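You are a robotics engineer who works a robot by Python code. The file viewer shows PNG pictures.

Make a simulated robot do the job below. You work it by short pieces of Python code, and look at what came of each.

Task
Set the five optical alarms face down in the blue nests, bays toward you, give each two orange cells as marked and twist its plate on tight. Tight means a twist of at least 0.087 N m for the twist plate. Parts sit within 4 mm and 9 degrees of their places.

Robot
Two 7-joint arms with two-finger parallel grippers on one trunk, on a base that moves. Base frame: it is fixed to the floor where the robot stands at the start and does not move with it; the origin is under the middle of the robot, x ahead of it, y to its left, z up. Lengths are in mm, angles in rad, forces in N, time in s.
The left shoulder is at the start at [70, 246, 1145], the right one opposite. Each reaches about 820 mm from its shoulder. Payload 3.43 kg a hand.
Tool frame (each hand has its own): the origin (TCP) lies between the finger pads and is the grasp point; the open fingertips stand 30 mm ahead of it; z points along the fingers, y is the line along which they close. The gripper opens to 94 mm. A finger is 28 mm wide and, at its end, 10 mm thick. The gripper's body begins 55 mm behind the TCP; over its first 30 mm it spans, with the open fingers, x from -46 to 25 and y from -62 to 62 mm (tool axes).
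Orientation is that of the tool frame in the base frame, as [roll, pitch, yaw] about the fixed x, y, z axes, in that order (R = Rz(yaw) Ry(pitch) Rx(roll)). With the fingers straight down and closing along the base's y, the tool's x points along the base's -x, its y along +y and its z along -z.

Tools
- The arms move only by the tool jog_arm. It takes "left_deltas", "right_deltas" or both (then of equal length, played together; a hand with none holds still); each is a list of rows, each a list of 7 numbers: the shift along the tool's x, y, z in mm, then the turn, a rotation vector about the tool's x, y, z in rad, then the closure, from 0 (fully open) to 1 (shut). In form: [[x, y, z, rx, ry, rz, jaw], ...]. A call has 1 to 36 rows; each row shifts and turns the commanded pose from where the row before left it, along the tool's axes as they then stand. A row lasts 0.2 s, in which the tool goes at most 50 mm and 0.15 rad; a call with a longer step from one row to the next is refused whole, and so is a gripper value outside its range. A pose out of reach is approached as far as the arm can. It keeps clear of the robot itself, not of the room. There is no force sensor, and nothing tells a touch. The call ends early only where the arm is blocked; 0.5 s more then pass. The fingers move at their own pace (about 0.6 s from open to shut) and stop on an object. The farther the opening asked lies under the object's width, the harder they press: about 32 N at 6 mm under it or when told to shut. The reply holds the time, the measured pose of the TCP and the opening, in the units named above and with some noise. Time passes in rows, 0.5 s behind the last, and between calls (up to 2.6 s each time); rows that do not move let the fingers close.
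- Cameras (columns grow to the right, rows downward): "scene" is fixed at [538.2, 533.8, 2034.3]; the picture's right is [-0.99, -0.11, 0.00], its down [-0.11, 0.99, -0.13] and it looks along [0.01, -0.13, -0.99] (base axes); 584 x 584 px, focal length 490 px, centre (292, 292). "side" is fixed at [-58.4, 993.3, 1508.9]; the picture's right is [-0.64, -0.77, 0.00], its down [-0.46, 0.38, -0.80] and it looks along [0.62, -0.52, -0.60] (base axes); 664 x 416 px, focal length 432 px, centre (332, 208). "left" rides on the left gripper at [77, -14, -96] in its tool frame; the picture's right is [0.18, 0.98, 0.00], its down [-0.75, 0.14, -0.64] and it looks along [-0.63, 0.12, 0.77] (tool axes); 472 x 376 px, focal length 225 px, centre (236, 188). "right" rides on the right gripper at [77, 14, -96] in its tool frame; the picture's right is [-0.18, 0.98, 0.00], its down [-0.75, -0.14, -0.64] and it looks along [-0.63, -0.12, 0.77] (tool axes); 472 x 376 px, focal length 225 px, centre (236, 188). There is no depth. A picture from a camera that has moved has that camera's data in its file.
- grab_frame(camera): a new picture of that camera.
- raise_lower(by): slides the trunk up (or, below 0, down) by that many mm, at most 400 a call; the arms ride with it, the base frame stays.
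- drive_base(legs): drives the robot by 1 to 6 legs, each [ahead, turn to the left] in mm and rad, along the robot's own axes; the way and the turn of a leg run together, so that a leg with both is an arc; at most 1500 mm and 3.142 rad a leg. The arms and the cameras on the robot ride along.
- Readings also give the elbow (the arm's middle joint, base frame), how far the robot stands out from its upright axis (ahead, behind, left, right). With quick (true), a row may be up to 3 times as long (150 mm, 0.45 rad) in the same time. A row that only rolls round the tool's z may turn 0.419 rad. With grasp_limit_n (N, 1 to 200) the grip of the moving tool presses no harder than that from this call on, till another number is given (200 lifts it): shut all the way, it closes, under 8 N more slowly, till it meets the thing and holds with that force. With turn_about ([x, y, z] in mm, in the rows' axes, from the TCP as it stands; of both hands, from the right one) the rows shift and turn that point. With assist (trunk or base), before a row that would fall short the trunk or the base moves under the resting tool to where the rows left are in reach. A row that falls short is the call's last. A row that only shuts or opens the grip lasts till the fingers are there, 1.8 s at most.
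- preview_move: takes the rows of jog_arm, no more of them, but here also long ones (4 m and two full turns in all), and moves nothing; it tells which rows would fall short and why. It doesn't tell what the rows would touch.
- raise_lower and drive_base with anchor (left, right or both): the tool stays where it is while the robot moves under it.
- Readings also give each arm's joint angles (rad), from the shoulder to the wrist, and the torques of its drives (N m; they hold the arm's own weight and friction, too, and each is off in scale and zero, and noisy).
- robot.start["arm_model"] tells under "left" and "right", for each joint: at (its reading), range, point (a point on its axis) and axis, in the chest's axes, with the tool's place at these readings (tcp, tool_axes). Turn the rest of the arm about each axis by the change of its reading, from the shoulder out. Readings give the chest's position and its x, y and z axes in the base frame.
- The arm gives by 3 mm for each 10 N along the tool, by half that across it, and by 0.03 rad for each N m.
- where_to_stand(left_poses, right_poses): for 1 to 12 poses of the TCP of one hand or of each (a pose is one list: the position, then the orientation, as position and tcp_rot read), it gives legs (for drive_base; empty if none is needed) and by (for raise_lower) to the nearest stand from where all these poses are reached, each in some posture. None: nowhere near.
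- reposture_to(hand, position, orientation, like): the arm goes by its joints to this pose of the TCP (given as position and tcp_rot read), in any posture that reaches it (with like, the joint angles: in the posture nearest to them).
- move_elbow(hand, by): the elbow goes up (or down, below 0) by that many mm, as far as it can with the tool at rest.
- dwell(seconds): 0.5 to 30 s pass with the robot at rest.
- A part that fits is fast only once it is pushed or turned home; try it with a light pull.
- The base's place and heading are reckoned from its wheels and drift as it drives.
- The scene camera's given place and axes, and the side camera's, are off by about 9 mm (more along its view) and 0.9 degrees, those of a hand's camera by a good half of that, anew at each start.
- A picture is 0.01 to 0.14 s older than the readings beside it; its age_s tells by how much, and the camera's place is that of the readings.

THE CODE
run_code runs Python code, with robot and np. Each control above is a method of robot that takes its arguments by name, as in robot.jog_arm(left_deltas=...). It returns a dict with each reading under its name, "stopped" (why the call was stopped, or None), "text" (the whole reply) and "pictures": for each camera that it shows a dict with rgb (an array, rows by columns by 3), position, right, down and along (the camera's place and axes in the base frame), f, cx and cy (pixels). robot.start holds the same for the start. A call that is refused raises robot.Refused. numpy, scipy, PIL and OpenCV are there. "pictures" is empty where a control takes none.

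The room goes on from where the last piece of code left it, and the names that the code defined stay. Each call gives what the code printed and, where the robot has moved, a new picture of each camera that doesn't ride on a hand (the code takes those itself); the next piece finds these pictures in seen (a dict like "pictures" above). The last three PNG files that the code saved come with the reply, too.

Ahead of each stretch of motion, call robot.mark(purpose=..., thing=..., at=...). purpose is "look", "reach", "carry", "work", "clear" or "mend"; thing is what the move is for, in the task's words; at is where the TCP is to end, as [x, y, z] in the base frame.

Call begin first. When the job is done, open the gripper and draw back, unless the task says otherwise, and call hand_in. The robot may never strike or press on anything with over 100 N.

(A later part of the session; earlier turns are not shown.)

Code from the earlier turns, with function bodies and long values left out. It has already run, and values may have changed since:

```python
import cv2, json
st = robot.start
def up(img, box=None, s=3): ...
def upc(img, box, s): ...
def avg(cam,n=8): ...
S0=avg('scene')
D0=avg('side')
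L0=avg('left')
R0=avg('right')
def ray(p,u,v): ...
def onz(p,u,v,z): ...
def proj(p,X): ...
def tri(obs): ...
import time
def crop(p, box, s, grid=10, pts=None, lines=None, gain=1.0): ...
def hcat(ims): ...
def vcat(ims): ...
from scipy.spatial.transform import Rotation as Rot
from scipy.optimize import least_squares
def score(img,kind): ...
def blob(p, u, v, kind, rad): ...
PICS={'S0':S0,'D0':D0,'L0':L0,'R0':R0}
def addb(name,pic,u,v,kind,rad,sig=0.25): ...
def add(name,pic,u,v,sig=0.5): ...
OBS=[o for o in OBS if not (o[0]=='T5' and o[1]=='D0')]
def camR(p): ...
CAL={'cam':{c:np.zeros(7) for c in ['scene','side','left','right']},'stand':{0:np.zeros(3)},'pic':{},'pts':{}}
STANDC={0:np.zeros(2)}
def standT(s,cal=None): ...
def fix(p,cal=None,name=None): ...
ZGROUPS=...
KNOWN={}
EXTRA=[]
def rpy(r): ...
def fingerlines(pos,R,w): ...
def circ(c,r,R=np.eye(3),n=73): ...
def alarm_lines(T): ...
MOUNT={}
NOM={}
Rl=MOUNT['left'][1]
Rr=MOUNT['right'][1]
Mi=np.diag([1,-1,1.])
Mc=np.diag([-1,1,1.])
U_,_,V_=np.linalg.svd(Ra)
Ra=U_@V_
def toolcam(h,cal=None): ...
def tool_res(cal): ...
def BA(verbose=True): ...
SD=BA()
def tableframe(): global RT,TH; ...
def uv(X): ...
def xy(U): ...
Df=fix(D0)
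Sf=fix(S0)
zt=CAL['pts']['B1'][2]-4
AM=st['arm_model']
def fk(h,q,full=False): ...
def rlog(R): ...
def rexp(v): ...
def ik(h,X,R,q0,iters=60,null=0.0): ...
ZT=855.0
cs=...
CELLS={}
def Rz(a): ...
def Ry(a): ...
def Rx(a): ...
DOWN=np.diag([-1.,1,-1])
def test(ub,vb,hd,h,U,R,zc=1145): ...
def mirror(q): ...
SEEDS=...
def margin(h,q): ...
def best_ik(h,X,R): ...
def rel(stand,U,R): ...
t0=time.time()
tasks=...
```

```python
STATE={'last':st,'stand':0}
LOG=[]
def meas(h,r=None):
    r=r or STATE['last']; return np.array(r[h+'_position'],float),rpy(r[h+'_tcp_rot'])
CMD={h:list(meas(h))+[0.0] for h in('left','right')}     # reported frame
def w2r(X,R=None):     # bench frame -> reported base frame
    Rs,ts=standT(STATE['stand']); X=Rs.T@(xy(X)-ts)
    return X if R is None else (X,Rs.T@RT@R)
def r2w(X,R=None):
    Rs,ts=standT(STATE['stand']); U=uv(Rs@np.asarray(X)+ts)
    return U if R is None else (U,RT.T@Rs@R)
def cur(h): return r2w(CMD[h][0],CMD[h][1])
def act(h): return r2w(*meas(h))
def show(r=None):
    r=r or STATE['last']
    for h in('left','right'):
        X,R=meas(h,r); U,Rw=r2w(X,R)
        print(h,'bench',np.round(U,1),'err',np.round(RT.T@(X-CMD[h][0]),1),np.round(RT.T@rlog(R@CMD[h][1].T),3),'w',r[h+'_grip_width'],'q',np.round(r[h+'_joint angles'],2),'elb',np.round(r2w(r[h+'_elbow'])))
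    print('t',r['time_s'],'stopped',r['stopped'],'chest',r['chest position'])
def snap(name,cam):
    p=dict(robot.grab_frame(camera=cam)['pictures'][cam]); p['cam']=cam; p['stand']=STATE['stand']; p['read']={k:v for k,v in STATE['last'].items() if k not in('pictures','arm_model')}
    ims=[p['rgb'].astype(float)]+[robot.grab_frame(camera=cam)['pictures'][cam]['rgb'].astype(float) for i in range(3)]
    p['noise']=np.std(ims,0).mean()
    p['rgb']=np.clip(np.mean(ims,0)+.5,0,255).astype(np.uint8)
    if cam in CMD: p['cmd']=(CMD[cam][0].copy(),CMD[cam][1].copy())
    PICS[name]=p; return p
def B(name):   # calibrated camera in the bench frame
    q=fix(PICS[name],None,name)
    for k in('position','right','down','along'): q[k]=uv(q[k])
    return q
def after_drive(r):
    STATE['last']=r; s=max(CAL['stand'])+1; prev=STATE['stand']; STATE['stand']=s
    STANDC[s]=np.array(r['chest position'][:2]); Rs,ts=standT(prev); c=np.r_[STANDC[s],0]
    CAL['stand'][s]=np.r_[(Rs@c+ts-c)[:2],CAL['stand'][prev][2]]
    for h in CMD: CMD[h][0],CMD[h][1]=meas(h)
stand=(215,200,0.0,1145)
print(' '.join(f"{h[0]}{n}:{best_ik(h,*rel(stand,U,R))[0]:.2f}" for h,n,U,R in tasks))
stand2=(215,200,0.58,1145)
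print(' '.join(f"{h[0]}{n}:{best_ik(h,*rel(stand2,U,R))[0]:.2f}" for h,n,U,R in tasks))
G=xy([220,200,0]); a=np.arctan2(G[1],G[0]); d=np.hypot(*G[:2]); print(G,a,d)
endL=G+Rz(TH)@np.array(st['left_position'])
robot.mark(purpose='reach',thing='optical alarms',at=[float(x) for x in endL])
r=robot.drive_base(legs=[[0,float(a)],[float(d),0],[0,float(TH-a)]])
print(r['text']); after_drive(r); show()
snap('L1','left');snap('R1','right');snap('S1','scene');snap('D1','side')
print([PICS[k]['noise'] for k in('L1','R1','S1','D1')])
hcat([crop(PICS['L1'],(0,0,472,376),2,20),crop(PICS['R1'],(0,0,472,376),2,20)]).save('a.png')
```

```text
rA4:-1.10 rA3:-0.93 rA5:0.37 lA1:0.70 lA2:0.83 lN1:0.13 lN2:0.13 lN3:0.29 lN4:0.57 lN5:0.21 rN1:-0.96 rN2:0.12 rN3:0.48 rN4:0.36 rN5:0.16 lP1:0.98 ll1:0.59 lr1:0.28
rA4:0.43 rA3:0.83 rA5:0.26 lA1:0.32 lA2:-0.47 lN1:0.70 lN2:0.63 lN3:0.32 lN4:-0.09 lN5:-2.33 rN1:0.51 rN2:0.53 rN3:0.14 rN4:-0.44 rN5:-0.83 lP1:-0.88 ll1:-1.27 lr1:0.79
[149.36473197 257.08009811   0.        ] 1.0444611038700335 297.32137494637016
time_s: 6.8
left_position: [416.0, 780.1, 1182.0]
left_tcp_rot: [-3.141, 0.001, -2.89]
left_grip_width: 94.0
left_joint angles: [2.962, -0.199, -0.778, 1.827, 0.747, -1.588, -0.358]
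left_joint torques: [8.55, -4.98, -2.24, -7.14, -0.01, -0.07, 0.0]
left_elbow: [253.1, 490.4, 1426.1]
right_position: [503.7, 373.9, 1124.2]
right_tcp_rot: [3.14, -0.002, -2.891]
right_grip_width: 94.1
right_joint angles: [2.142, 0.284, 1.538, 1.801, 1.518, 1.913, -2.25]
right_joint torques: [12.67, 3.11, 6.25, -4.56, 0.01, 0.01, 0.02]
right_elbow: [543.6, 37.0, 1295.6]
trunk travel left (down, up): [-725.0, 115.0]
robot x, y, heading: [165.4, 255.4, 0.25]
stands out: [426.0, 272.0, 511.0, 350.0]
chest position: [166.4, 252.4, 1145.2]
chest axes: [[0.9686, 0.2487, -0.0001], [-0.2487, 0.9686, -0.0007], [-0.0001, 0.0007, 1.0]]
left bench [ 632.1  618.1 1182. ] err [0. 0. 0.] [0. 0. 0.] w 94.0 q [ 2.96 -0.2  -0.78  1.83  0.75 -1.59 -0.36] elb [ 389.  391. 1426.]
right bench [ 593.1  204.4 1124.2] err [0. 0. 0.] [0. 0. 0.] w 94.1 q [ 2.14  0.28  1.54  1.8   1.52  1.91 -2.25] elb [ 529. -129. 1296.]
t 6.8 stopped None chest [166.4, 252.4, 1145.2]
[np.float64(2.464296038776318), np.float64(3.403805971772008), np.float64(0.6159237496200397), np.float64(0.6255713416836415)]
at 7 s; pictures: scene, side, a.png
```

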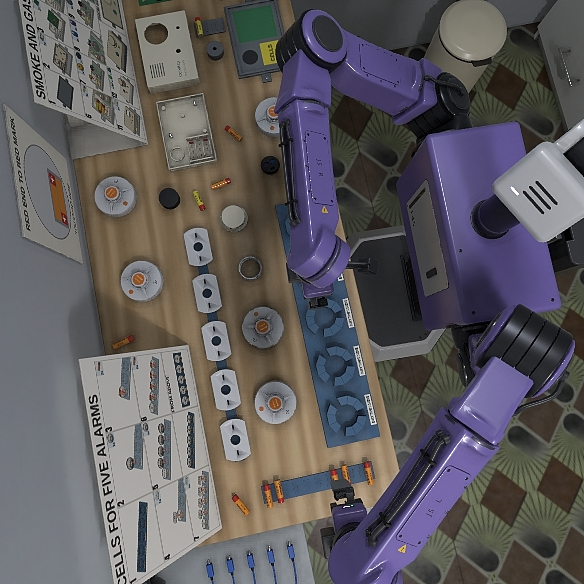

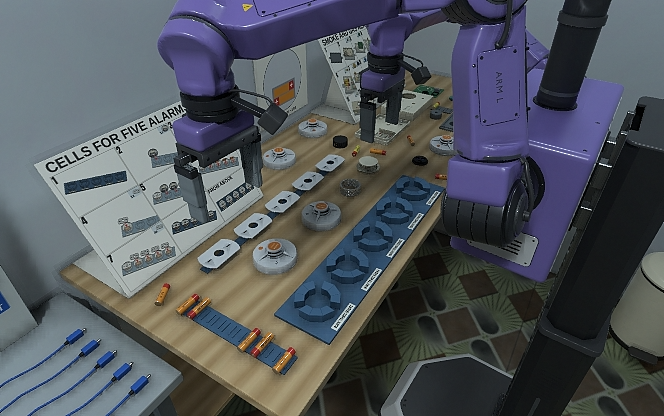

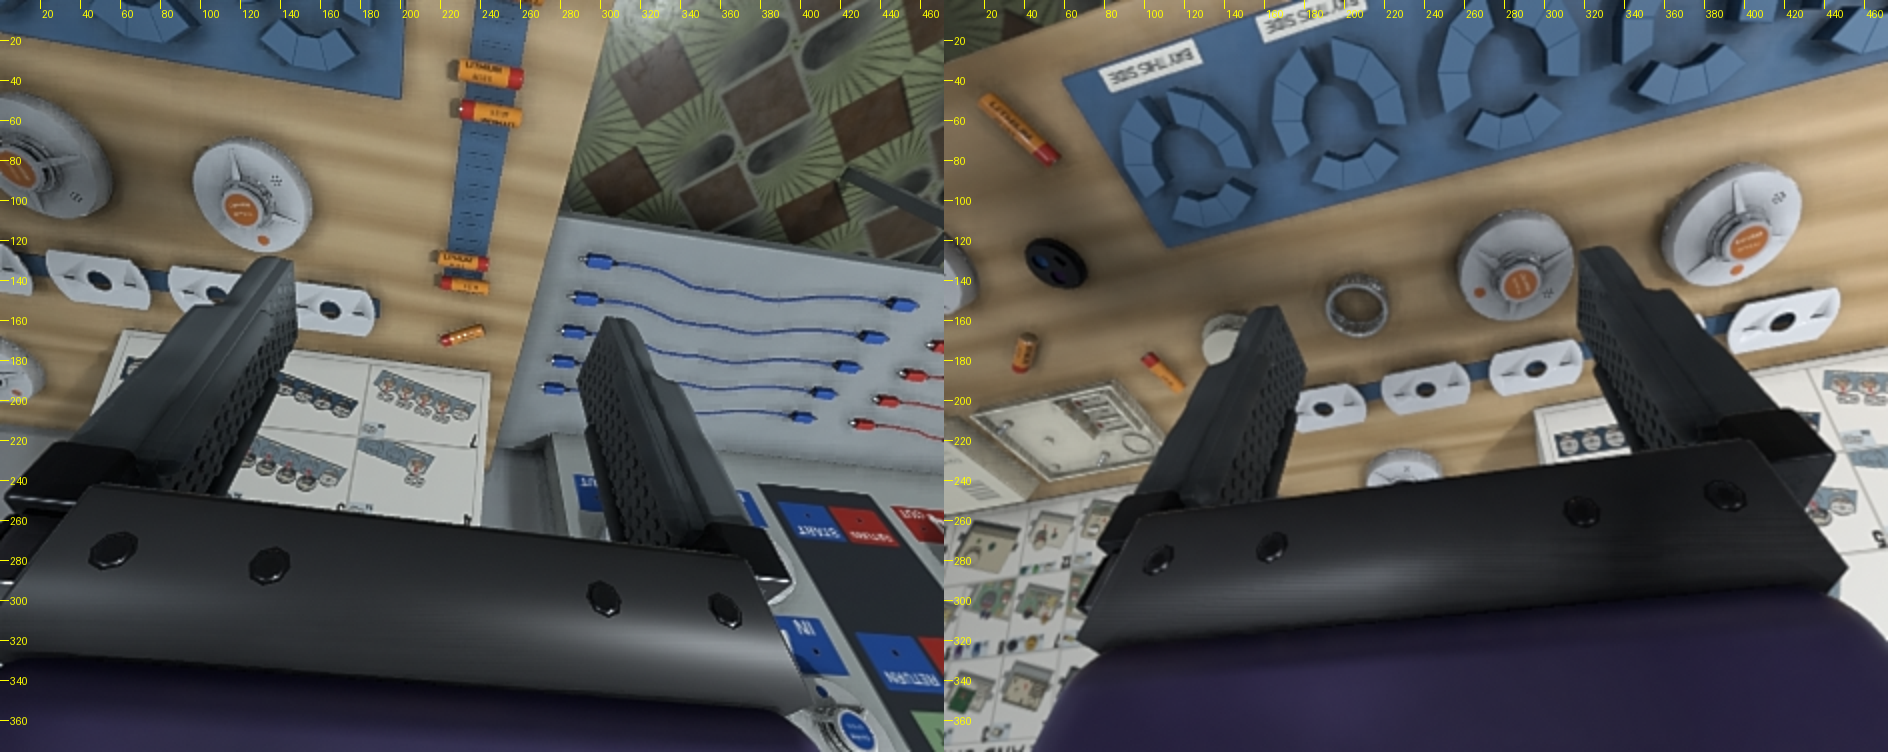

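```python
KIND={'T':('orange',13.),'E':('orange',5.),'H':('dark',11.5),'B':('white',34)}
def blob2(p,u,v,kind,rad):
    c=blob(p,u,v,kind,rad)
    if c is None: return None
    c=blob(p,*c[0],kind,rad); return c
def auto(pic,names,sig=0.3,tol=6):
    q=fix(PICS[pic],None,pic); out=[]
    OBS[:]=[o for o in OBS if not(o[1]==pic and o[0] in names)]
    for n in names:
        kind,rm=KIND[n[0]]; X=CAL['pts'][n]; c=proj(q,X)
        ring=proj(q,circ(X,rm)); rad=np.linalg.norm(ring-c,axis=1).max()*1.25+0.7
        b=blob2(PICS[pic],*c,kind,rad)
        if b is None or np.linalg.norm(b[0]-c)>tol+rad: print('miss',n,np.round(c)); continue
        # centroid of a projected disc differs from its projected centre
        off=np.zeros(2)
        if n[0]!='B':
            m=cv2.moments(ring.astype(np.float32)); off=np.array([m['m10'],m['m01']])/m['m00']-c; ar=b[1]/abs(m['m00'])
        else: ar=0
        uvv=b[0]-off; OBS.append((n,pic,uvv[0],uvv[1],sig*(2.5 if n[0]=='B' else 1))); out.append(f"{n}:{np.round(uvv-c,1)} a={ar:.2f}")
    print(pic,'; '.join(out))
def obsplot(pic,s=3,box=None,gain=1.0):
    q=fix(PICS[pic],None,pic);H,W=q['rgb'].shape[:2]
    return crop(q,box or (0,0,W,H),s,20,pts=[(o[2],o[3]) for o in OBS if o[1]==pic],gain=gain)
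def mountcheck(name):
    p=PICS[name];h=p['cam'];X,R=meas(h,p['read']); return np.round(R.T@(p['position']-X),1),np.round(rlog(NOM[h][1].T@R.T@camR(p)),4)
print(mountcheck('L1'),mountcheck('R1'))
add('C1','L1',200.7,49.3,.6); add('C3','R1',59,38.5,.8); add('C4','R1',112.5,123.5,.8)
addb('T1','L1',121,104.5,'orange',11); addb('T2','R1',288,142,'orange',11)
SD=BA(False)
auto('L1',['T1','E1','H1','H3']); auto('R1',['T1','E1','T2','E2','H1','H3','H4','H5','B5'])
SD=BA()
vcat([obsplot('L1',4,(0,0,472,240)),obsplot('R1',4,(0,0,472,240))]).save('a.png')
```

```text
(array([ 76. , -15.3, -96.5]), array([-0.0004,  0.001 , -0.0019])) (array([ 76. ,  13.6, -97.6]), array([-0.0008, -0.002 , -0.0008]))
L1 T1:[0.1 0.2] a=1.05; E1:[0.  0.3] a=0.89; H1:[0.1 0.1] a=0.89; H3:[0.2 0.5] a=0.88
R1 T1:[-0.2 -0.1] a=1.05; E1:[-0.2  0.1] a=0.91; T2:[-0.1  0.2] a=1.04; E2:[-0.2  0.3] a=0.89; H1:[ 0.2 -0.1] a=0.83; H3:[-0.1  0.3] a=0.87; H4:[-0.1  0.5] a=0.84; H5:[-0.   0.6] a=0.83; B5:[-0.2  0.4] a=0.00
cost 24.7 n 297 142
scene [ 3.3 -2.8  9.6] [-0.0012  0.014   0.0128  0.0005] sd [5.  3.8 4.1] [0.0032 0.0045 0.0022 0.002 ]
side [  1.1   0.6 -12.4] [-0.0018  0.0062  0.0037 -0.0005] sd [2.1 2.5 3.7] [0.0018 0.0022 0.0021 0.0019]
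left [ 8.  -3.8  0.9] [-0.0033  0.0001 -0.0104 -0.0001] sd [0.2 1.5 2. ] [0.003  0.0019 0.0015 0.0017]
right [-5.   2.2 -3.4] [ 0.0076 -0.0022  0.0096 -0.0001] sd [0.3 1.5 2. ] [0.0032 0.0023 0.0016 0.0018]
stand 1 [-1.964   4.1355  0.0078] [1.3322 1.6521 0.0029]
tip [13.43 47.31 26.84] [0.24 0.54 2.41]
scr [ 24.68  38.48 -66.5 ] [1.03 0.87 2.32]
scr2 [21.08  0.    0.  ] [0.48 1.   1.  ]
at 7 s; pictures: a.png
```

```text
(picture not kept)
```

```python
from scipy.spatial.transform import Slerp
def W(p=None,R=None,w=None,v=225.,om=0.69,t=0.0): return dict(p=p,R=R,w=w,v=v,om=om,t=t)
def traj(h,wps,Ts=0.5):
    dt=0.02; p,R=cur(h); j=CMD[h][2]; Ps=[p];Qs=[Rot.from_matrix(R).as_quat()];Js=[j]
    for w in wps:
        p1=p if w['p'] is None else np.array(w['p'],float); R1=R if w['R'] is None else w['R']; j1=j if w['w'] is None else float(np.clip(1-w['w']/94.,0,1))
        rv=rlog(R.T@R1); T=max(np.linalg.norm(p1-p)/w['v'],np.linalg.norm(rv)/w['om'],w['t'],dt); n=int(np.ceil(T/dt))
        for k in range(1,n+1):
            s=k/n; Ps.append(p+(p1-p)*s); q=Rot.from_matrix(R@rexp(rv*s)).as_quat(); Qs.append(q if q@Qs[-1]>0 else -q); Js.append(j+(j1-j)*s)
        p,R,j=p1,R1,j1
    m=max(int(round(Ts/dt)),1); A=np.c_[Ps,Qs,Js]; A=np.vstack([np.repeat(A[:1],m-1,0),A,np.repeat(A[-1:],m-1,0)])
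    A=np.stack([np.convolve(A[:,i],np.ones(m)/m,'valid') for i in range(8)],1)
    n=int(np.ceil((len(A)-1)*dt/0.2-1e-6)); ts=np.linspace(0,len(A)-1,n+1)[1:]
    A=np.stack([np.interp(ts,np.arange(len(A)),A[:,i]) for i in range(8)],1)
    return [(a[:3],Rot.from_quat(a[3:7]).as_matrix(),float(np.clip(a[7],0,1))) for a in A]
def torows(h,tr):
    p,R=CMD[h][0],CMD[h][1]; rows=[]
    for U,Rw,j in tr:
        p1,R1=w2r(U,Rw); rows.append([float(x) for x in np.r_[R.T@(p1-p),rlog(R.T@R1),j]]); p,R=p1,R1
    return rows
def plan(left=None,right=None,Ts=0.5):
    T={h:traj(h,w,Ts) for h,w in(('left',left),('right',right)) if w}
    n=max(len(t) for t in T.values())
    for h in T: T[h]=T[h]+[T[h][-1]]*(n-len(T[h]))
    return T,n
def preview(left=None,right=None,Ts=0.5):
    T,n=plan(left,right,Ts); k=int(np.ceil(n/36))
    r=robot.preview_move(**{h+'_deltas':torows(h,(T[h][::-1][::k])[::-1]) for h in T}); print(n,'rows:',r['text']); return r
def go(left=None,right=None,Ts=0.5,quiet=False,**kw):
    T,n=plan(left,right,Ts); k=int(np.ceil(n/36)); cuts=np.linspace(0,n,k+1).round().astype(int)
    for a,b in zip(cuts[:-1],cuts[1:]):
        r=robot.jog_arm(**{h+'_deltas':torows(h,T[h][a:b]) for h in T},**kw); STATE['last']=r
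        for h in T: CMD[h]=list(w2r(*T[h][b-1][:2]))+[T[h][b-1][2]]
        LOG.append((r['time_s'],{h:(CMD[h][0].copy(),CMD[h][1].copy(),*meas(h)) for h in CMD},STATE['stand']))
        bad=r['stopped'] or any(np.linalg.norm(meas(h)[0]-CMD[h][0])>12 for h in T)
        if bad:
            print('!!!',r['text']); show(); raise RuntimeError('stopped or fell short')
    if not quiet: show()
    return r
def mark(purpose,thing,U): robot.mark(purpose=purpose,thing=thing,at=[round(float(x),1) for x in w2r(np.array(U,float))])
def P(n): return uv(CAL['pts'][n])
def leddir(i): d=P(f'E{i}')-P(f'T{i}'); return np.arctan2(d[1],d[0])
print(P('T1'),np.degrees(leddir(1)),P('B1'))
Rg=Rz(leddir(1))@DOWN; pre=P('T1')+Rg[:,0]*5+[0,0,62]
wl=[W(pre+[0,0,45],Rg,70),W(pre,Rg,70,v=150)]
preview(left=wl)
RL=Rx(-np.pi/2)@DOWN; RR=Rx(np.pi/2)@DOWN
stand=(*r2w(STATE['last']['chest position'])[:2],-0.049,1145); print(stand)
for u,z in[(620,1030),(660,1030),(680,1080)]:
    for h,v,R in[('left',225,RL),('right',155,RR),('right',60,RR)]:
        s,q=best_ik(h,*rel(stand,(u,v,z),R)); print(u,z,h,v,round(s,2),np.round(q,2))
```

```text
[716.43847142 443.60603163 890.28020737] 11.345894062156109 [503.33356469 507.21041475 858.07142548]
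10 rows: every row is in reach
(np.float64(234.2038152892472), np.float64(194.93139504753688), -0.049, 1145)
620 1030 left 225 0.27 [ 2.45  0.15  0.08  2.25  2.06 -1.69 -0.85]
620 1030 right 155 0.35 [ 2.26  0.59  0.41  2.16 -2.28  1.13  1.64]
620 1030 right 60 0.38 [ 2.09  1.21  0.64  2.13  0.62 -1.02 -0.36]
660 1030 left 225 0.41 [ 2.4   0.15  0.08  2.1   2.05 -1.69 -0.75]
660 1030 right 155 0.5 [ 2.22  0.53  0.44  2.01 -2.32  1.19  1.71]
660 1030 right 60 0.53 [ 1.96  1.12  0.78  1.98  0.67 -1.07 -0.32]
680 1080 left 225 0.44 [ 2.53  0.15  0.09  2.07  2.03 -1.68 -0.6 ]
680 1080 right 155 0.53 [ 1.71  0.96  1.23  1.98  0.51 -0.76 -0.21]
680 1080 right 60 0.56 [ 2.02  1.12  0.86  1.95  0.65 -1.07 -0.16]
at 7 s; pictures: scene, side
```

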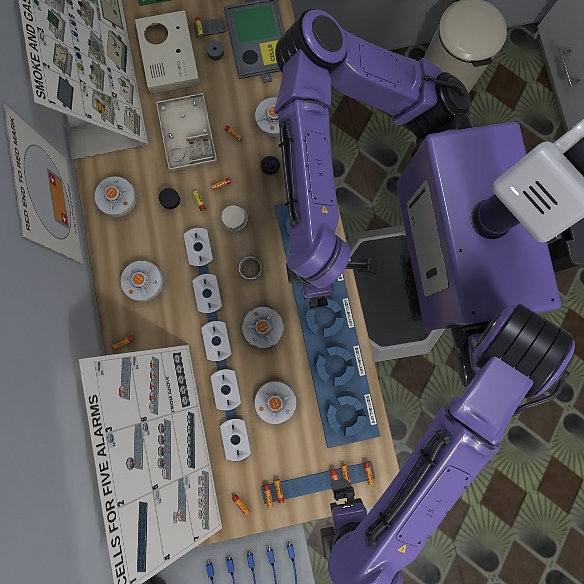

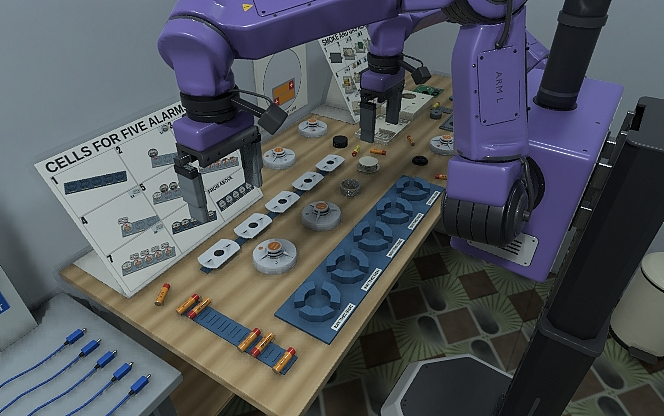

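```python
mark('reach','optical alarm 1',pre-[0,0,45])
go(left=wl)
snap('L2','left');snap('D2','side');snap('S2','scene'); print(mountcheck('L2'))
crop(B('L2'),(0,0,472,280),4,20,pts=[proj(B('L2'),P(n)) for n in CAL['pts']]).save('a.png')
crop(B('D2'),(220,140,340,280),10,10,lines=[proj(B('D2'),l) for l in fingerlines(*act('left'),70)]).save('b.png')
```

```text
left bench [711.7 441.3 953.5] err [ 0.1 -1.3  1.2] [ 0.001  0.001 -0.   ] w 70.3 q [ 2.63 -0.19 -0.17  1.97  0.6  -0.83  0.11] elb [ 482.  384. 1379.]
right bench [ 593.2  210.4 1126.2] err [ 0.8 -1.3  2. ] [ 0.001 -0.    -0.   ] w 94.1 q [ 2.14  0.28  1.54  1.8   1.52  1.91 -2.25] elb [ 531. -122. 1296.]
t 9.5 stopped None chest [167.0, 252.1, 1145.4]
(array([ 76.8, -13.3, -96.4]), array([-0.0025,  0.0005, -0.0001]))
at 10 s; pictures: scene, side, a.png, b.png
```

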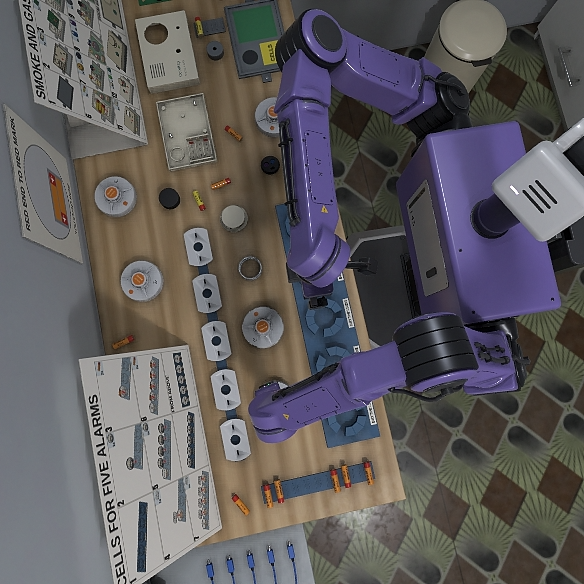

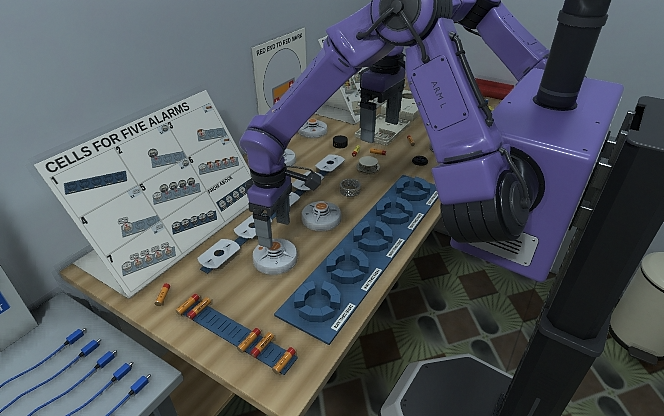

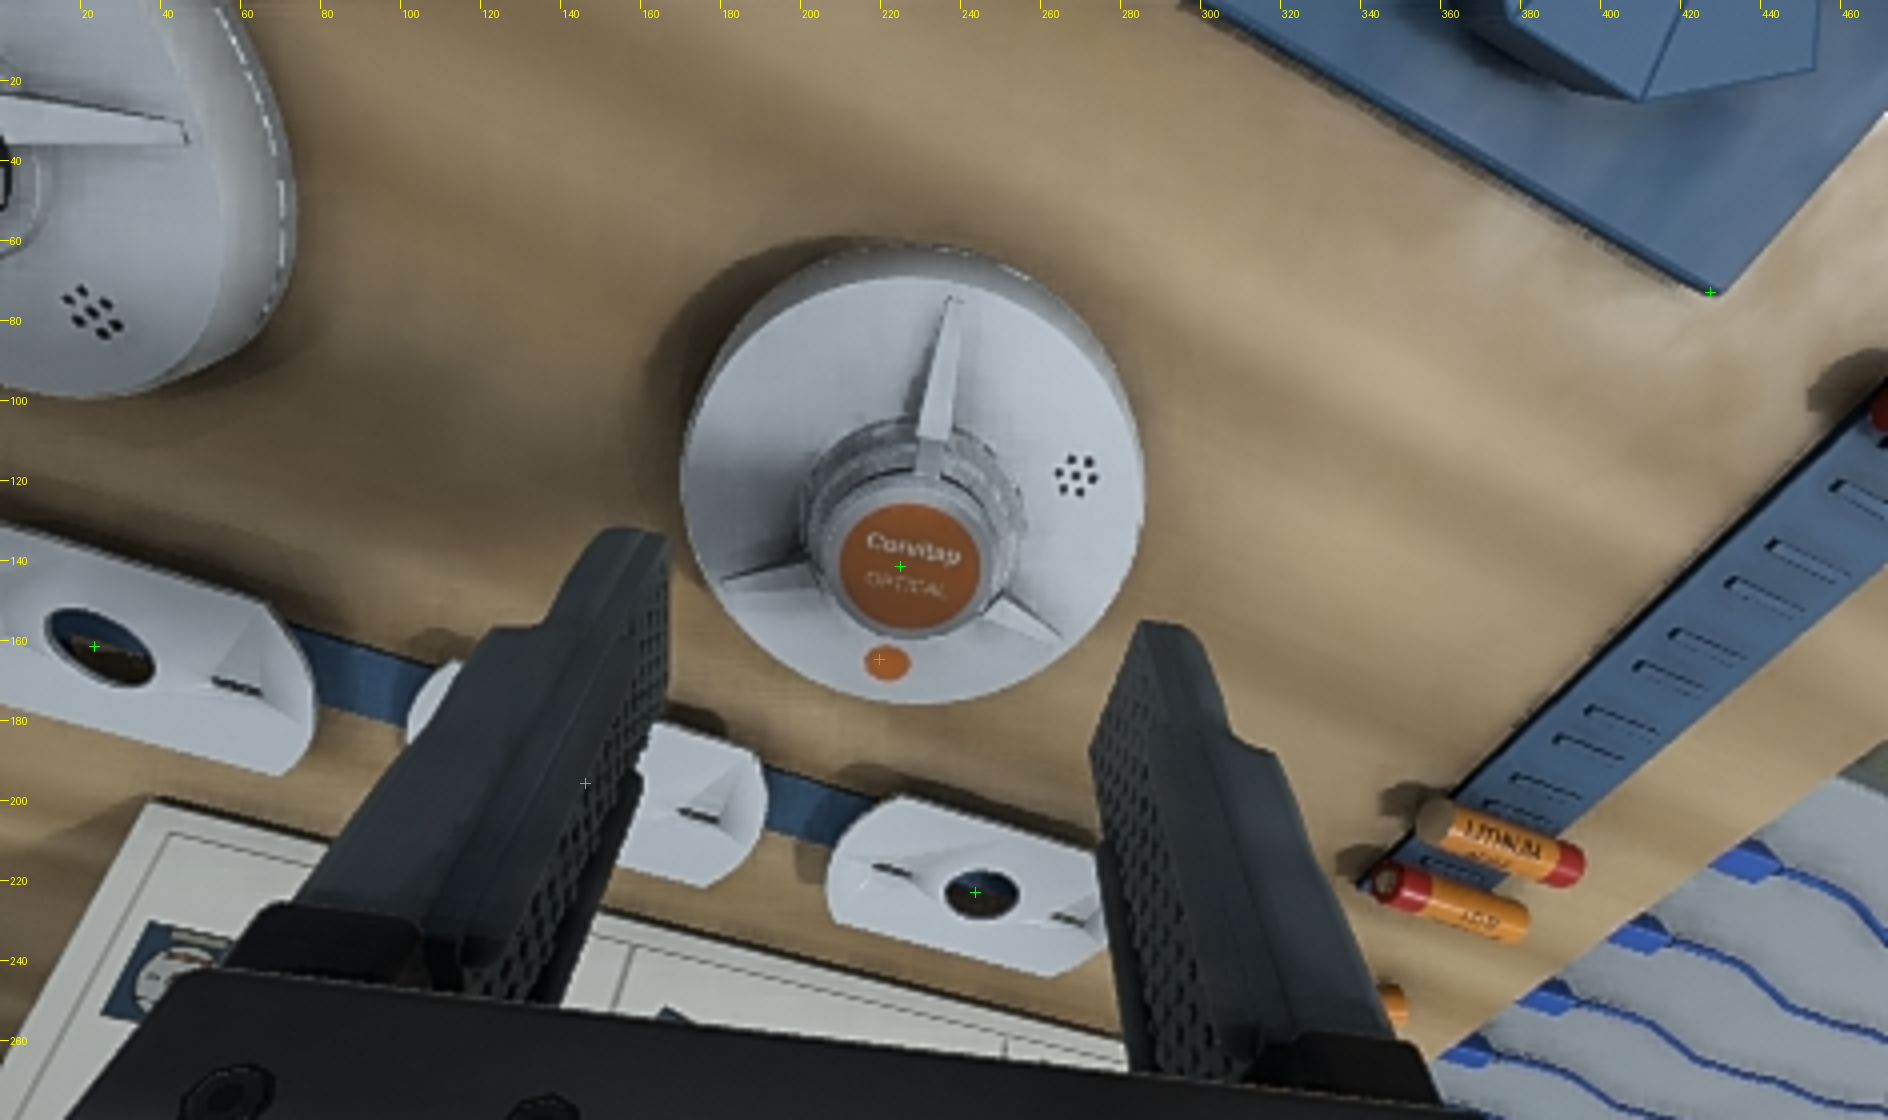

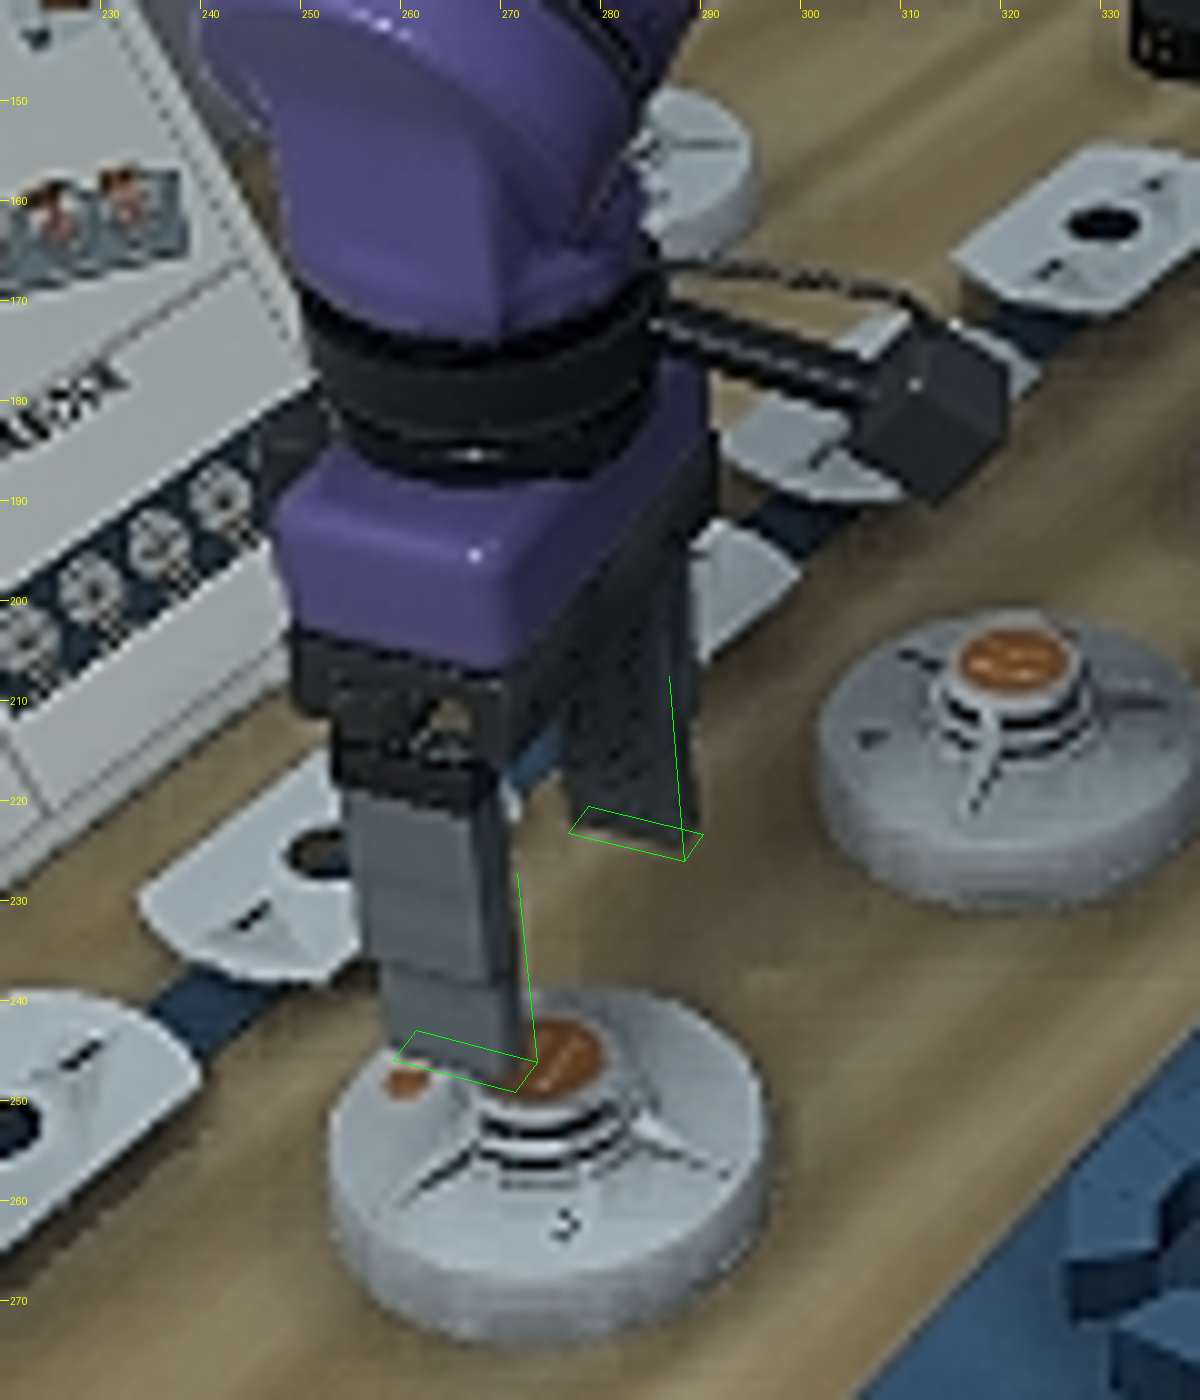

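```python
NOM['left']=(np.array([76.8,-14.2,-96.2]),NOM['left'][1]); NOM['right']=(np.array([76.8,14.2,-96.2]),NOM['right'][1])
def blend(name):
    p=PICS[name]; h=p['cam']
    if h not in CMD or p.get('blended'): return
    X,R=meas(h,p['read']); o=X+R@NOM[h][0]; Rc=R@NOM[h][1]; R0_=camR(p); Rm=R0_@rexp(rlog(R0_.T@Rc)/2)
    p.update(position=(o+p['position'])/2,right=Rm[:,0],down=Rm[:,1],along=Rm[:,2],blended=True)
L0['read']=st;R0['read']=st
for k in list(PICS): blend(k)
_snap=snap
def snap(name,cam):
    p=_snap(name,cam); blend(name); return p
auto('L2',['T1','E1']); add('C1','L2',429,74,.8)
add('Z1','L2',268.8,118.8,.3); add('Z2','L2',23,78.2,.5); add('Z1','L1',138.2,90,.4); add('Z1','R1',417.3,98.8,.5); add('Z2','R1',301.8,146.5,.5);add('Z2','L1',38,98.3,.6)
ZGROUPS[1]+=['Z1','Z2']
addb('H1','L2',245.5,223.5,'dark',11,.5); addb('H3','L2',25,161.5,'dark',17,1.0)
SD=BA(); tableframe()
for n in['T1','E1','Z1','B1','H1']: print(n,np.round(P(n),1),np.round(SD['pts',n],1))
def toolpose(name):
    q=B(name); tc=toolcam(PICS[name]['cam']); R=camR(q)@camR(tc).T; return q['position']-R@tc['position'],R
print(toolpose('L2')[0],cur('left')[0],act('left')[0])
T=P('T1'); zf=P('E1')[2]
def prof(T,zf):
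    c=lambda r,z:circ([T[0],T[1],z],r)
    return [c(13,T[2]),c(16,T[2]),c(22,zf),c(47.3,zf),c(50,zf-15)]
hcat([crop(B('L2'),(165,55,295,180),7,10,lines=[proj(B('L2'),l) for l in prof(T,zf)]),crop(B('L2'),(165,55,295,180),7,10)]).save('a.png')
hcat([crop(B('R1'),(355,78,435,148),11,10,lines=[proj(B('R1'),l) for l in prof(T,zf)]),crop(B('R1'),(355,78,435,148),11,10)]).save('b.png')
hcat([crop(B('D1'),(250,235,300,280),18,10,lines=[proj(B('D1'),l) for l in prof(T,zf)]),crop(B('D1'),(250,235,300,280),18,10)]).save('c.png')
```

```text
L2 T1:[1.9 0.1] a=1.10; E1:[1.5 0.5] a=0.92
cost 24.9 n 327 154
scene [ 3.6 -1.9  9.9] [-0.0007  0.0141  0.0121  0.0005] sd [4.9 3.7 3.9] [0.0031 0.0043 0.0022 0.002 ]
side [  1.7   0.8 -12.5] [-0.0018  0.0058  0.0035 -0.0005] sd [2.1 2.4 3.4] [0.0017 0.0021 0.002  0.0019]
left [ 7.6 -3.9  0.5] [-0.0033  0.0005 -0.0105  0.0004] sd [0.2 1.5 2. ] [0.0026 0.0018 0.0014 0.0017]
right [-4.6  2.1 -3.7] [ 0.0075 -0.0023  0.0095 -0.0004] sd [0.3 1.5 2. ] [0.0027 0.0022 0.0015 0.0018]
stand 1 [-1.4445  3.4831  0.0085] [1.2581 1.5307 0.0025]
tip [13.48 47.53 27.02] [0.24 0.52 2.4 ]
scr [ 24.65  38.77 -66.67] [1.03 0.85 2.33]
scr2 [21.24  0.    0.  ] [0.47 1.   1.  ]
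T1 [716.1 443.4 890.5] [1.5 1.2 2.5]
E1 [750.4 450.3 872.7] [1.6 1.3 2.5]
Z1 [693.  469.4 872.6] [1.5 1.3 2.5]
B1 [503.2 507.1 858.2] [1.4 1.2 2.5]
H1 [822.7 506.6 866.8] [1.8 1.5 2.6]
[712.03094994 440.65678638 953.64243371] [711.99983405 441.62841776 952.28020737] [712.15307437 440.28235147 953.5       ]
at 10 s; pictures: a.png, b.png, c.png
```

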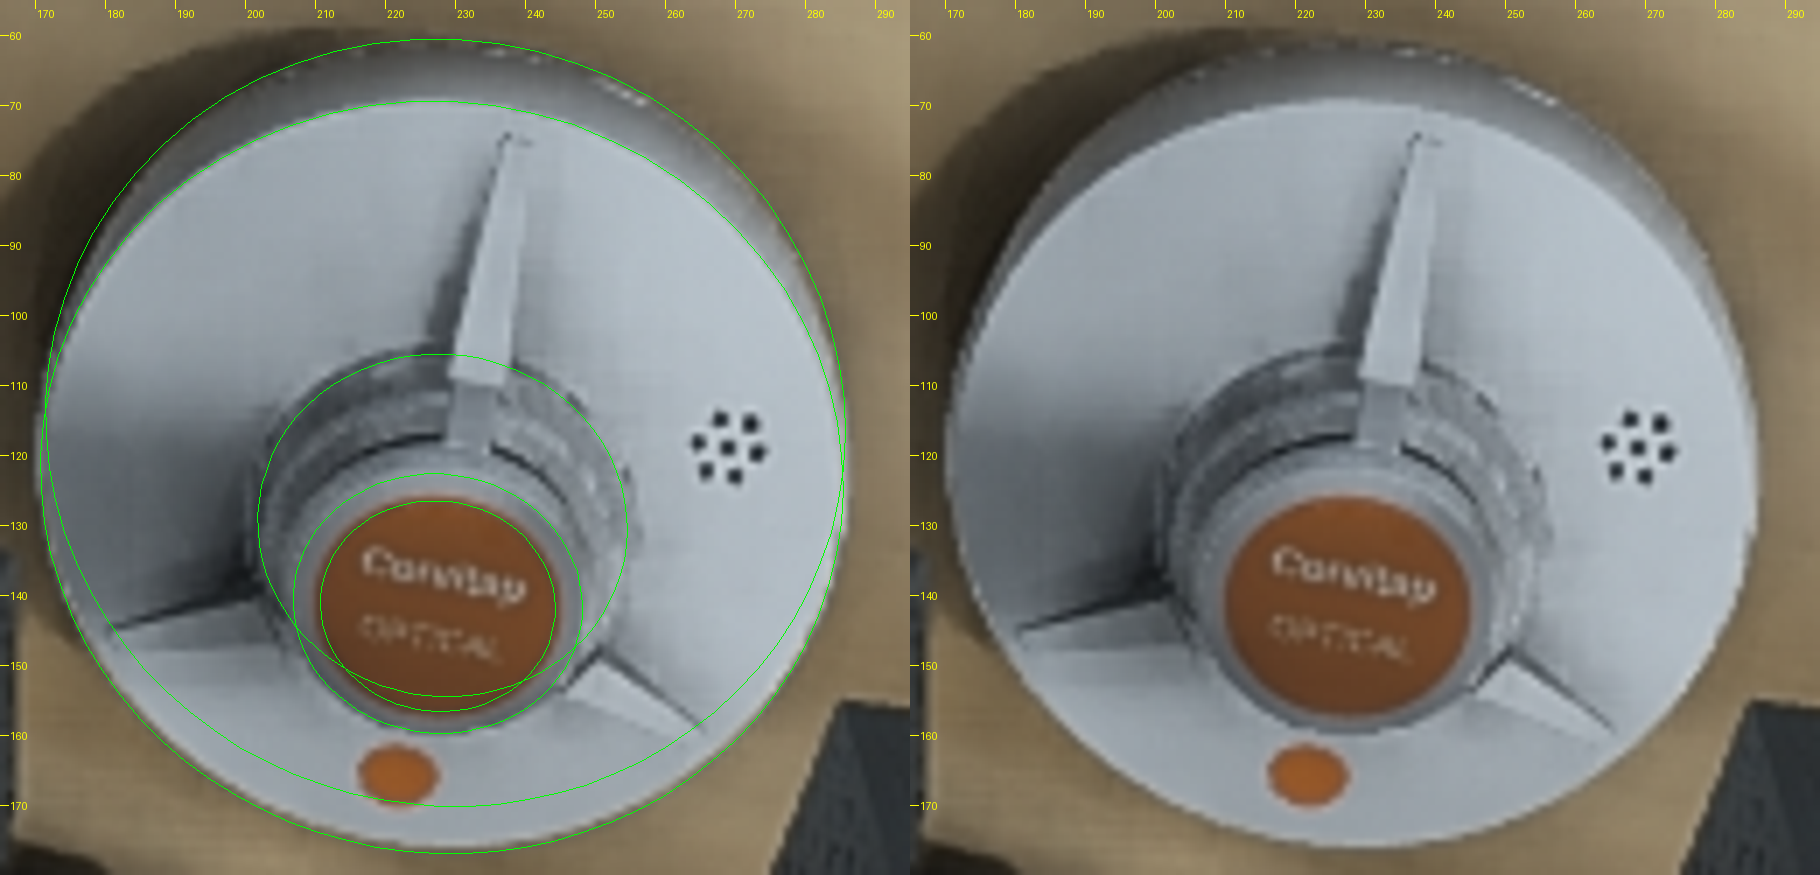

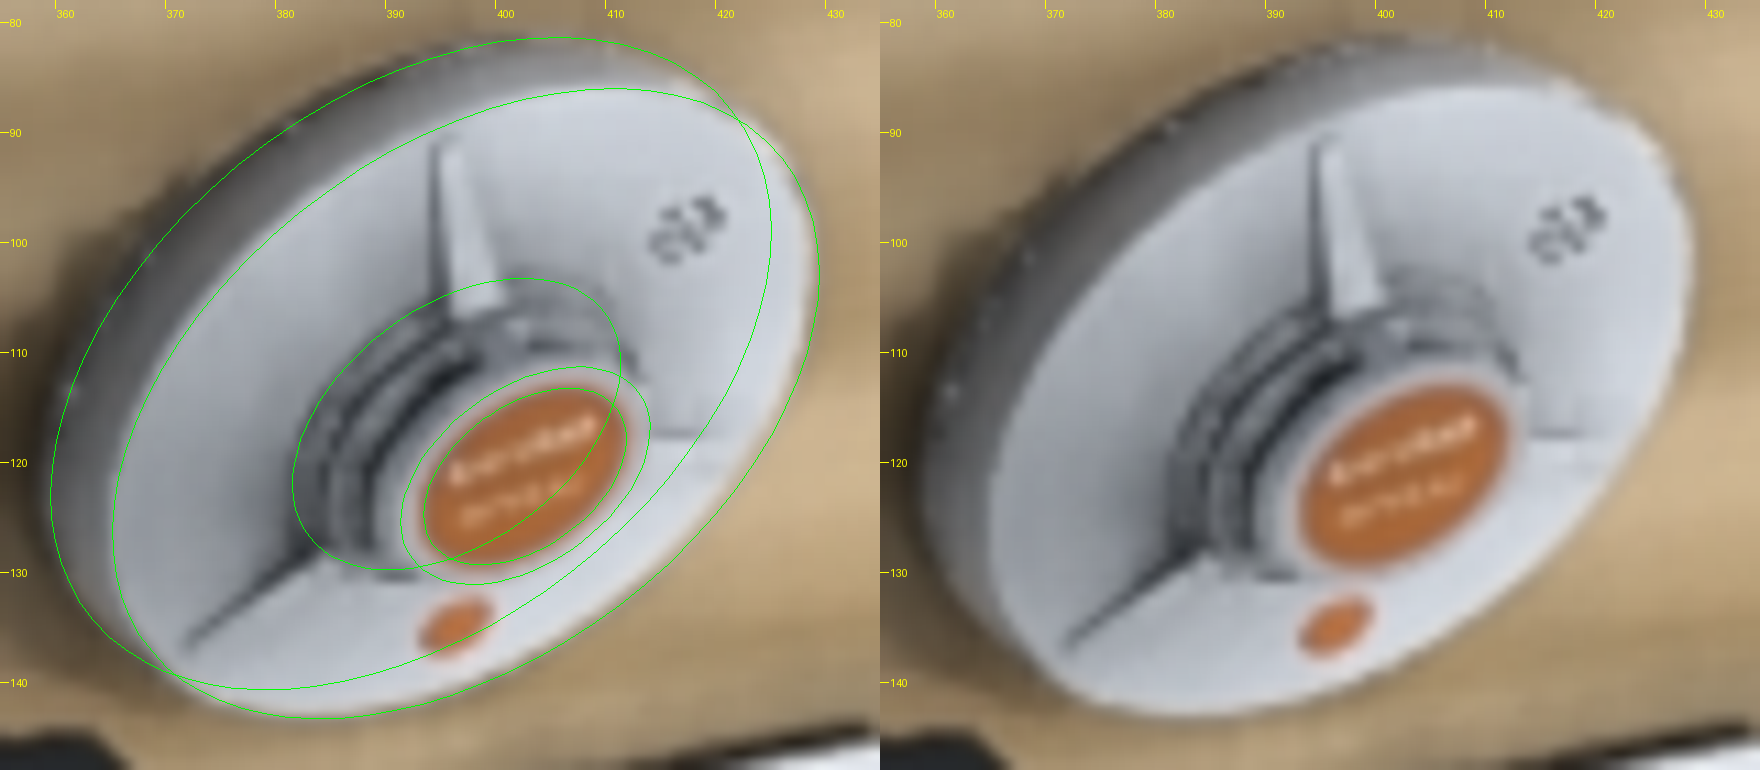

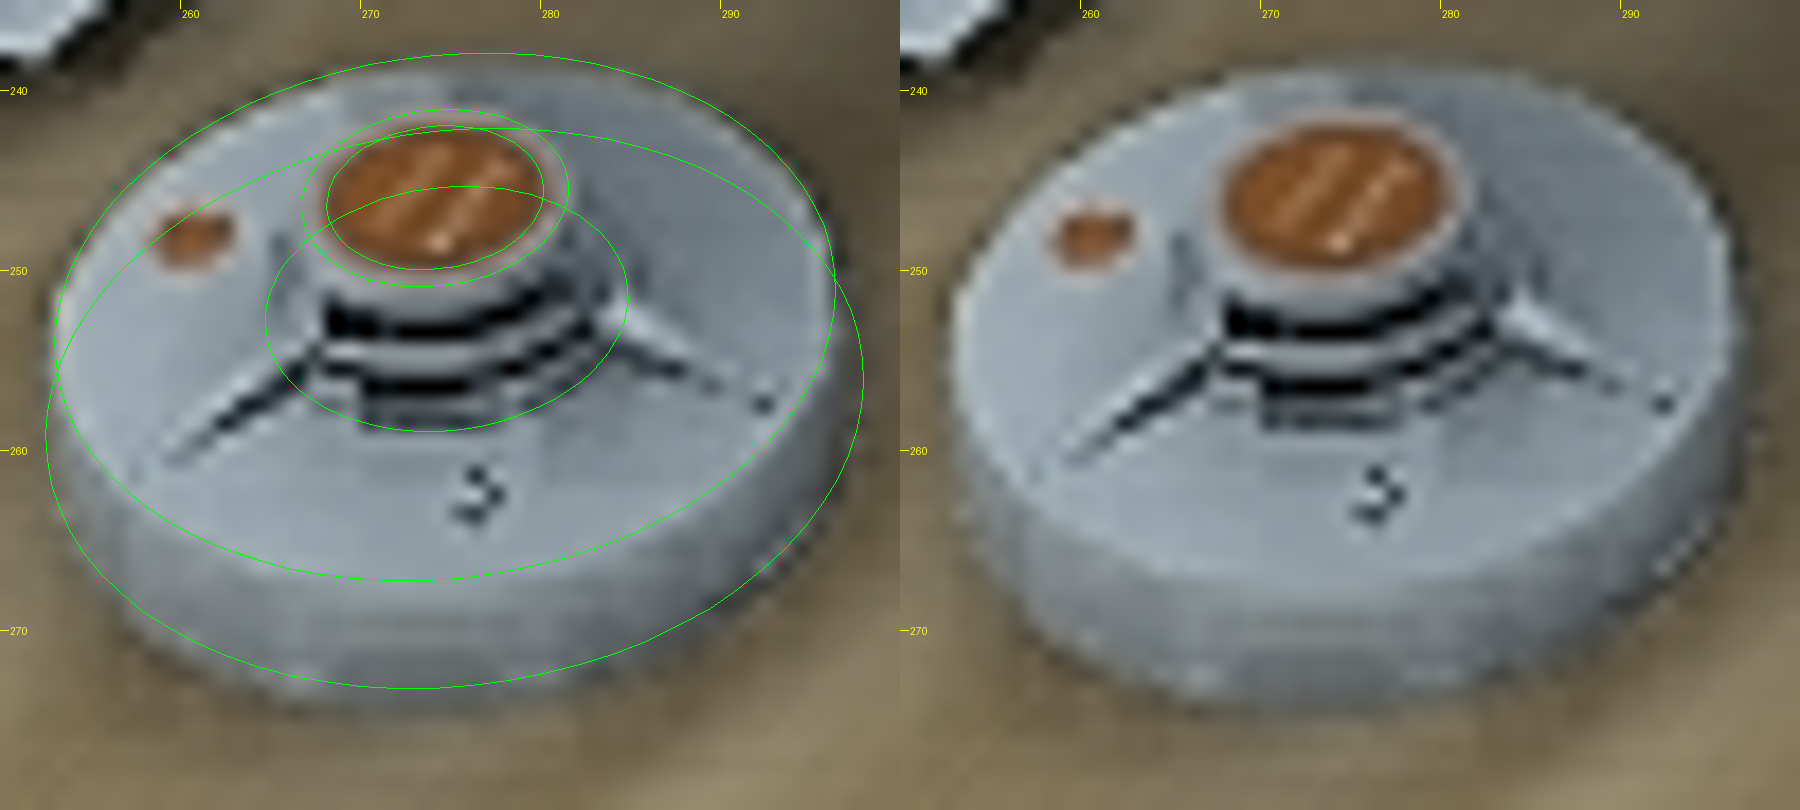

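```python
EXTRA.append(lambda cal:[(cal['par']['tip'][2]-29.5)/1.0])
SD=BA(); tableframe(); TIP=CAL['par']['tip'][2]
for n in['T1','E1','Z1','B1','H1']: print(n,np.round(P(n),1),np.round(SD['pts',n],1))
OFF={h:np.zeros(3) for h in CMD}
def bias(name):   # seen tool position minus commanded one
    p=PICS[name]; return toolpose(name)[0]-r2w(p['cmd'][0])
b=bias('L2'); print(b)
Rg=Rz(leddir(1))@DOWN; g=P('T1')+Rg[:,0]*5+[0,0,TIP-11]-b
mark('reach','optical alarm 1',g)
go(left=[W(g+[0,0,25],Rg,62,v=110),W(g,Rg,56,v=70),W(t=0.3),W(w=15,t=0.4),W(t=0.4)],Ts=0.3)
snap('L3','left');snap('D3','side')
hcat([crop(B('L3'),(120,40,340,240),5,20),crop(B('D3'),(240,200,310,280),11,10)]).save('a.png')
```

```text
cost 25.4 n 328 154
scene [ 3.6 -1.7 11.6] [-0.0008  0.0143  0.0121  0.0006] sd [4.9 3.7 3.5] [0.0031 0.0043 0.0022 0.002 ]
side [  1.8   2.4 -11.5] [-0.0018  0.0058  0.0035 -0.0005] sd [2.1 1.8 3.2] [0.0017 0.0021 0.002  0.0019]
left [ 7.6 -5.2  1.7] [-0.0032  0.0005 -0.0105  0.0005] sd [0.2 0.7 1.5] [0.0026 0.0018 0.0014 0.0017]
right [-4.6  0.8 -2.6] [ 0.0077 -0.0024  0.0095 -0.0003] sd [0.3 0.7 1.6] [0.0027 0.0022 0.0015 0.0018]
stand 1 [-1.4185  3.647   0.0085] [1.2577 1.5214 0.0025]
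tip [13.52 47.68 29.13] [0.24 0.5  0.94]
scr [ 24.68  38.9  -64.84] [1.03 0.84 1.33]
scr2 [21.32  0.    0.  ] [0.46 1.   1.  ]
T1 [716.  443.6 888.7] [1.5 1.2 1.7]
E1 [750.2 450.5 870.9] [1.6 1.3 1.7]
Z1 [692.8 469.5 870.8] [1.5 1.3 1.7]
B1 [503.1 507.2 856.4] [1.4 1.2 1.7]
H1 [822.5 506.7 865. ] [1.7 1.5 1.8]
[ 0.01790107 -0.93747687  1.33200239]
!!! time_s: 11.7
left_position: [547.1, 631.8, 919.3]
left_tcp_rot: [3.127, 0.008, -2.645]
left_grip_width: 15.7
left_joint angles: [2.527, -0.173, -0.168, 1.96, 0.576, -0.723, 0.07]
left_joint torques: [2.15, 1.24, 1.46, 0.55, 0.55, 0.13, -0.03]
left_elbow: [366.5, 511.1, 1357.8]
right_position: [501.1, 371.6, 1126.7]
right_tcp_rot: [3.141, 0.0, -2.89]
right_grip_width: 94.1
right_joint angles: [2.14, 0.284, 1.538, 1.801, 1.517, 1.911, -2.248]
right_joint torques: [12.96, 3.37, 6.35, -4.3, 0.04, -0.01, -0.03]
right_elbow: [543.6, 37.0, 1295.6]
left joints allow a turn about the tool's z of: [4.363, -0.698]
trunk travel left (down, up): [-725.0, 115.0]
robot x, y, heading: [165.4, 255.4, 0.25]
stands out: [519.0, 272.0, 324.0, 352.0]
chest position: [164.7, 250.8, 1145.1]
chest axes: [[0.9684, 0.2493, 0.0028], [-0.2493, 0.9684, 0.0014], [-0.0024, -0.0021, 1.0]]
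left bench [710.3 444.6 919.3] err [-0.8  1.1 13.8] [ 0.016 -0.005 -0.001] w 15.7 q [ 2.53 -0.17 -0.17  1.96  0.58 -0.72  0.07] elb [ 502.  382. 1358.]
right bench [ 589.7  209.5 1126.7] err [-3.2 -1.4  2.5] [-0.001 -0.002  0.001] w 94.1 q [ 2.14  0.28  1.54  1.8   1.52  1.91 -2.25] elb [ 532. -123. 1296.]
t 11.7 stopped None chest [164.7, 250.8, 1145.1]
Traceback (most recent call last):
  File "code17", line 11, in <module>
    go(left=[W(g+[0,0,25],Rg,62,v=110),W(g,Rg,56,v=70),W(t=0.3),W(w=15,t=0.4),W(t=0.4)],Ts=0.3)
    ~~^^^^^^^^^^^^^^^^^^^^^^^^^^^^^^^^^^^^^^^^^^^^^^^^^^^^^^^^^^^^^^^^^^^^^^^^^^^^^^^^^^^^^^^^^
  File "code14", line 38, in go
    print('!!!',r['text']); show(); raise RuntimeError('stopped or fell short')
                                    ^^^^^^^^^^^^^^^^^^^^^^^^^^^^^^^^^^^^^^^^^^^
RuntimeError: stopped or fell short
at 12 s; pictures: scene, side
```

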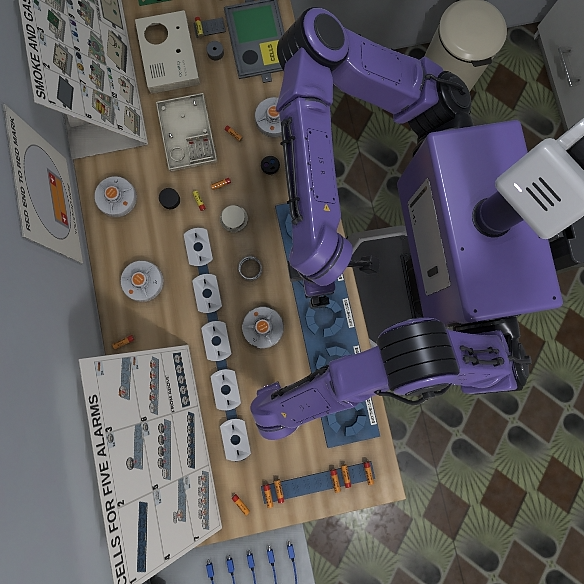

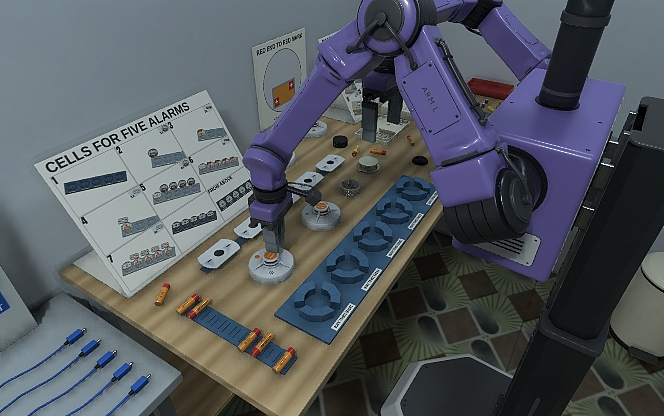

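```python
snap('L3','left');snap('D3','side')
hcat([crop(B('L3'),(100,40,400,280),4,20),crop(B('D3'),(235,205,310,295),11,10,lines=[proj(B('D3'),l) for l in fingerlines(*act('left'),15.7)])]).save('a.png')
print(cur('left')[0],g)
```

```text
[711.03706931 443.50974937 905.45580577] [711.03706931 443.50974937 905.45580577]
at 12 s; pictures: none, as the robot has not moved
```

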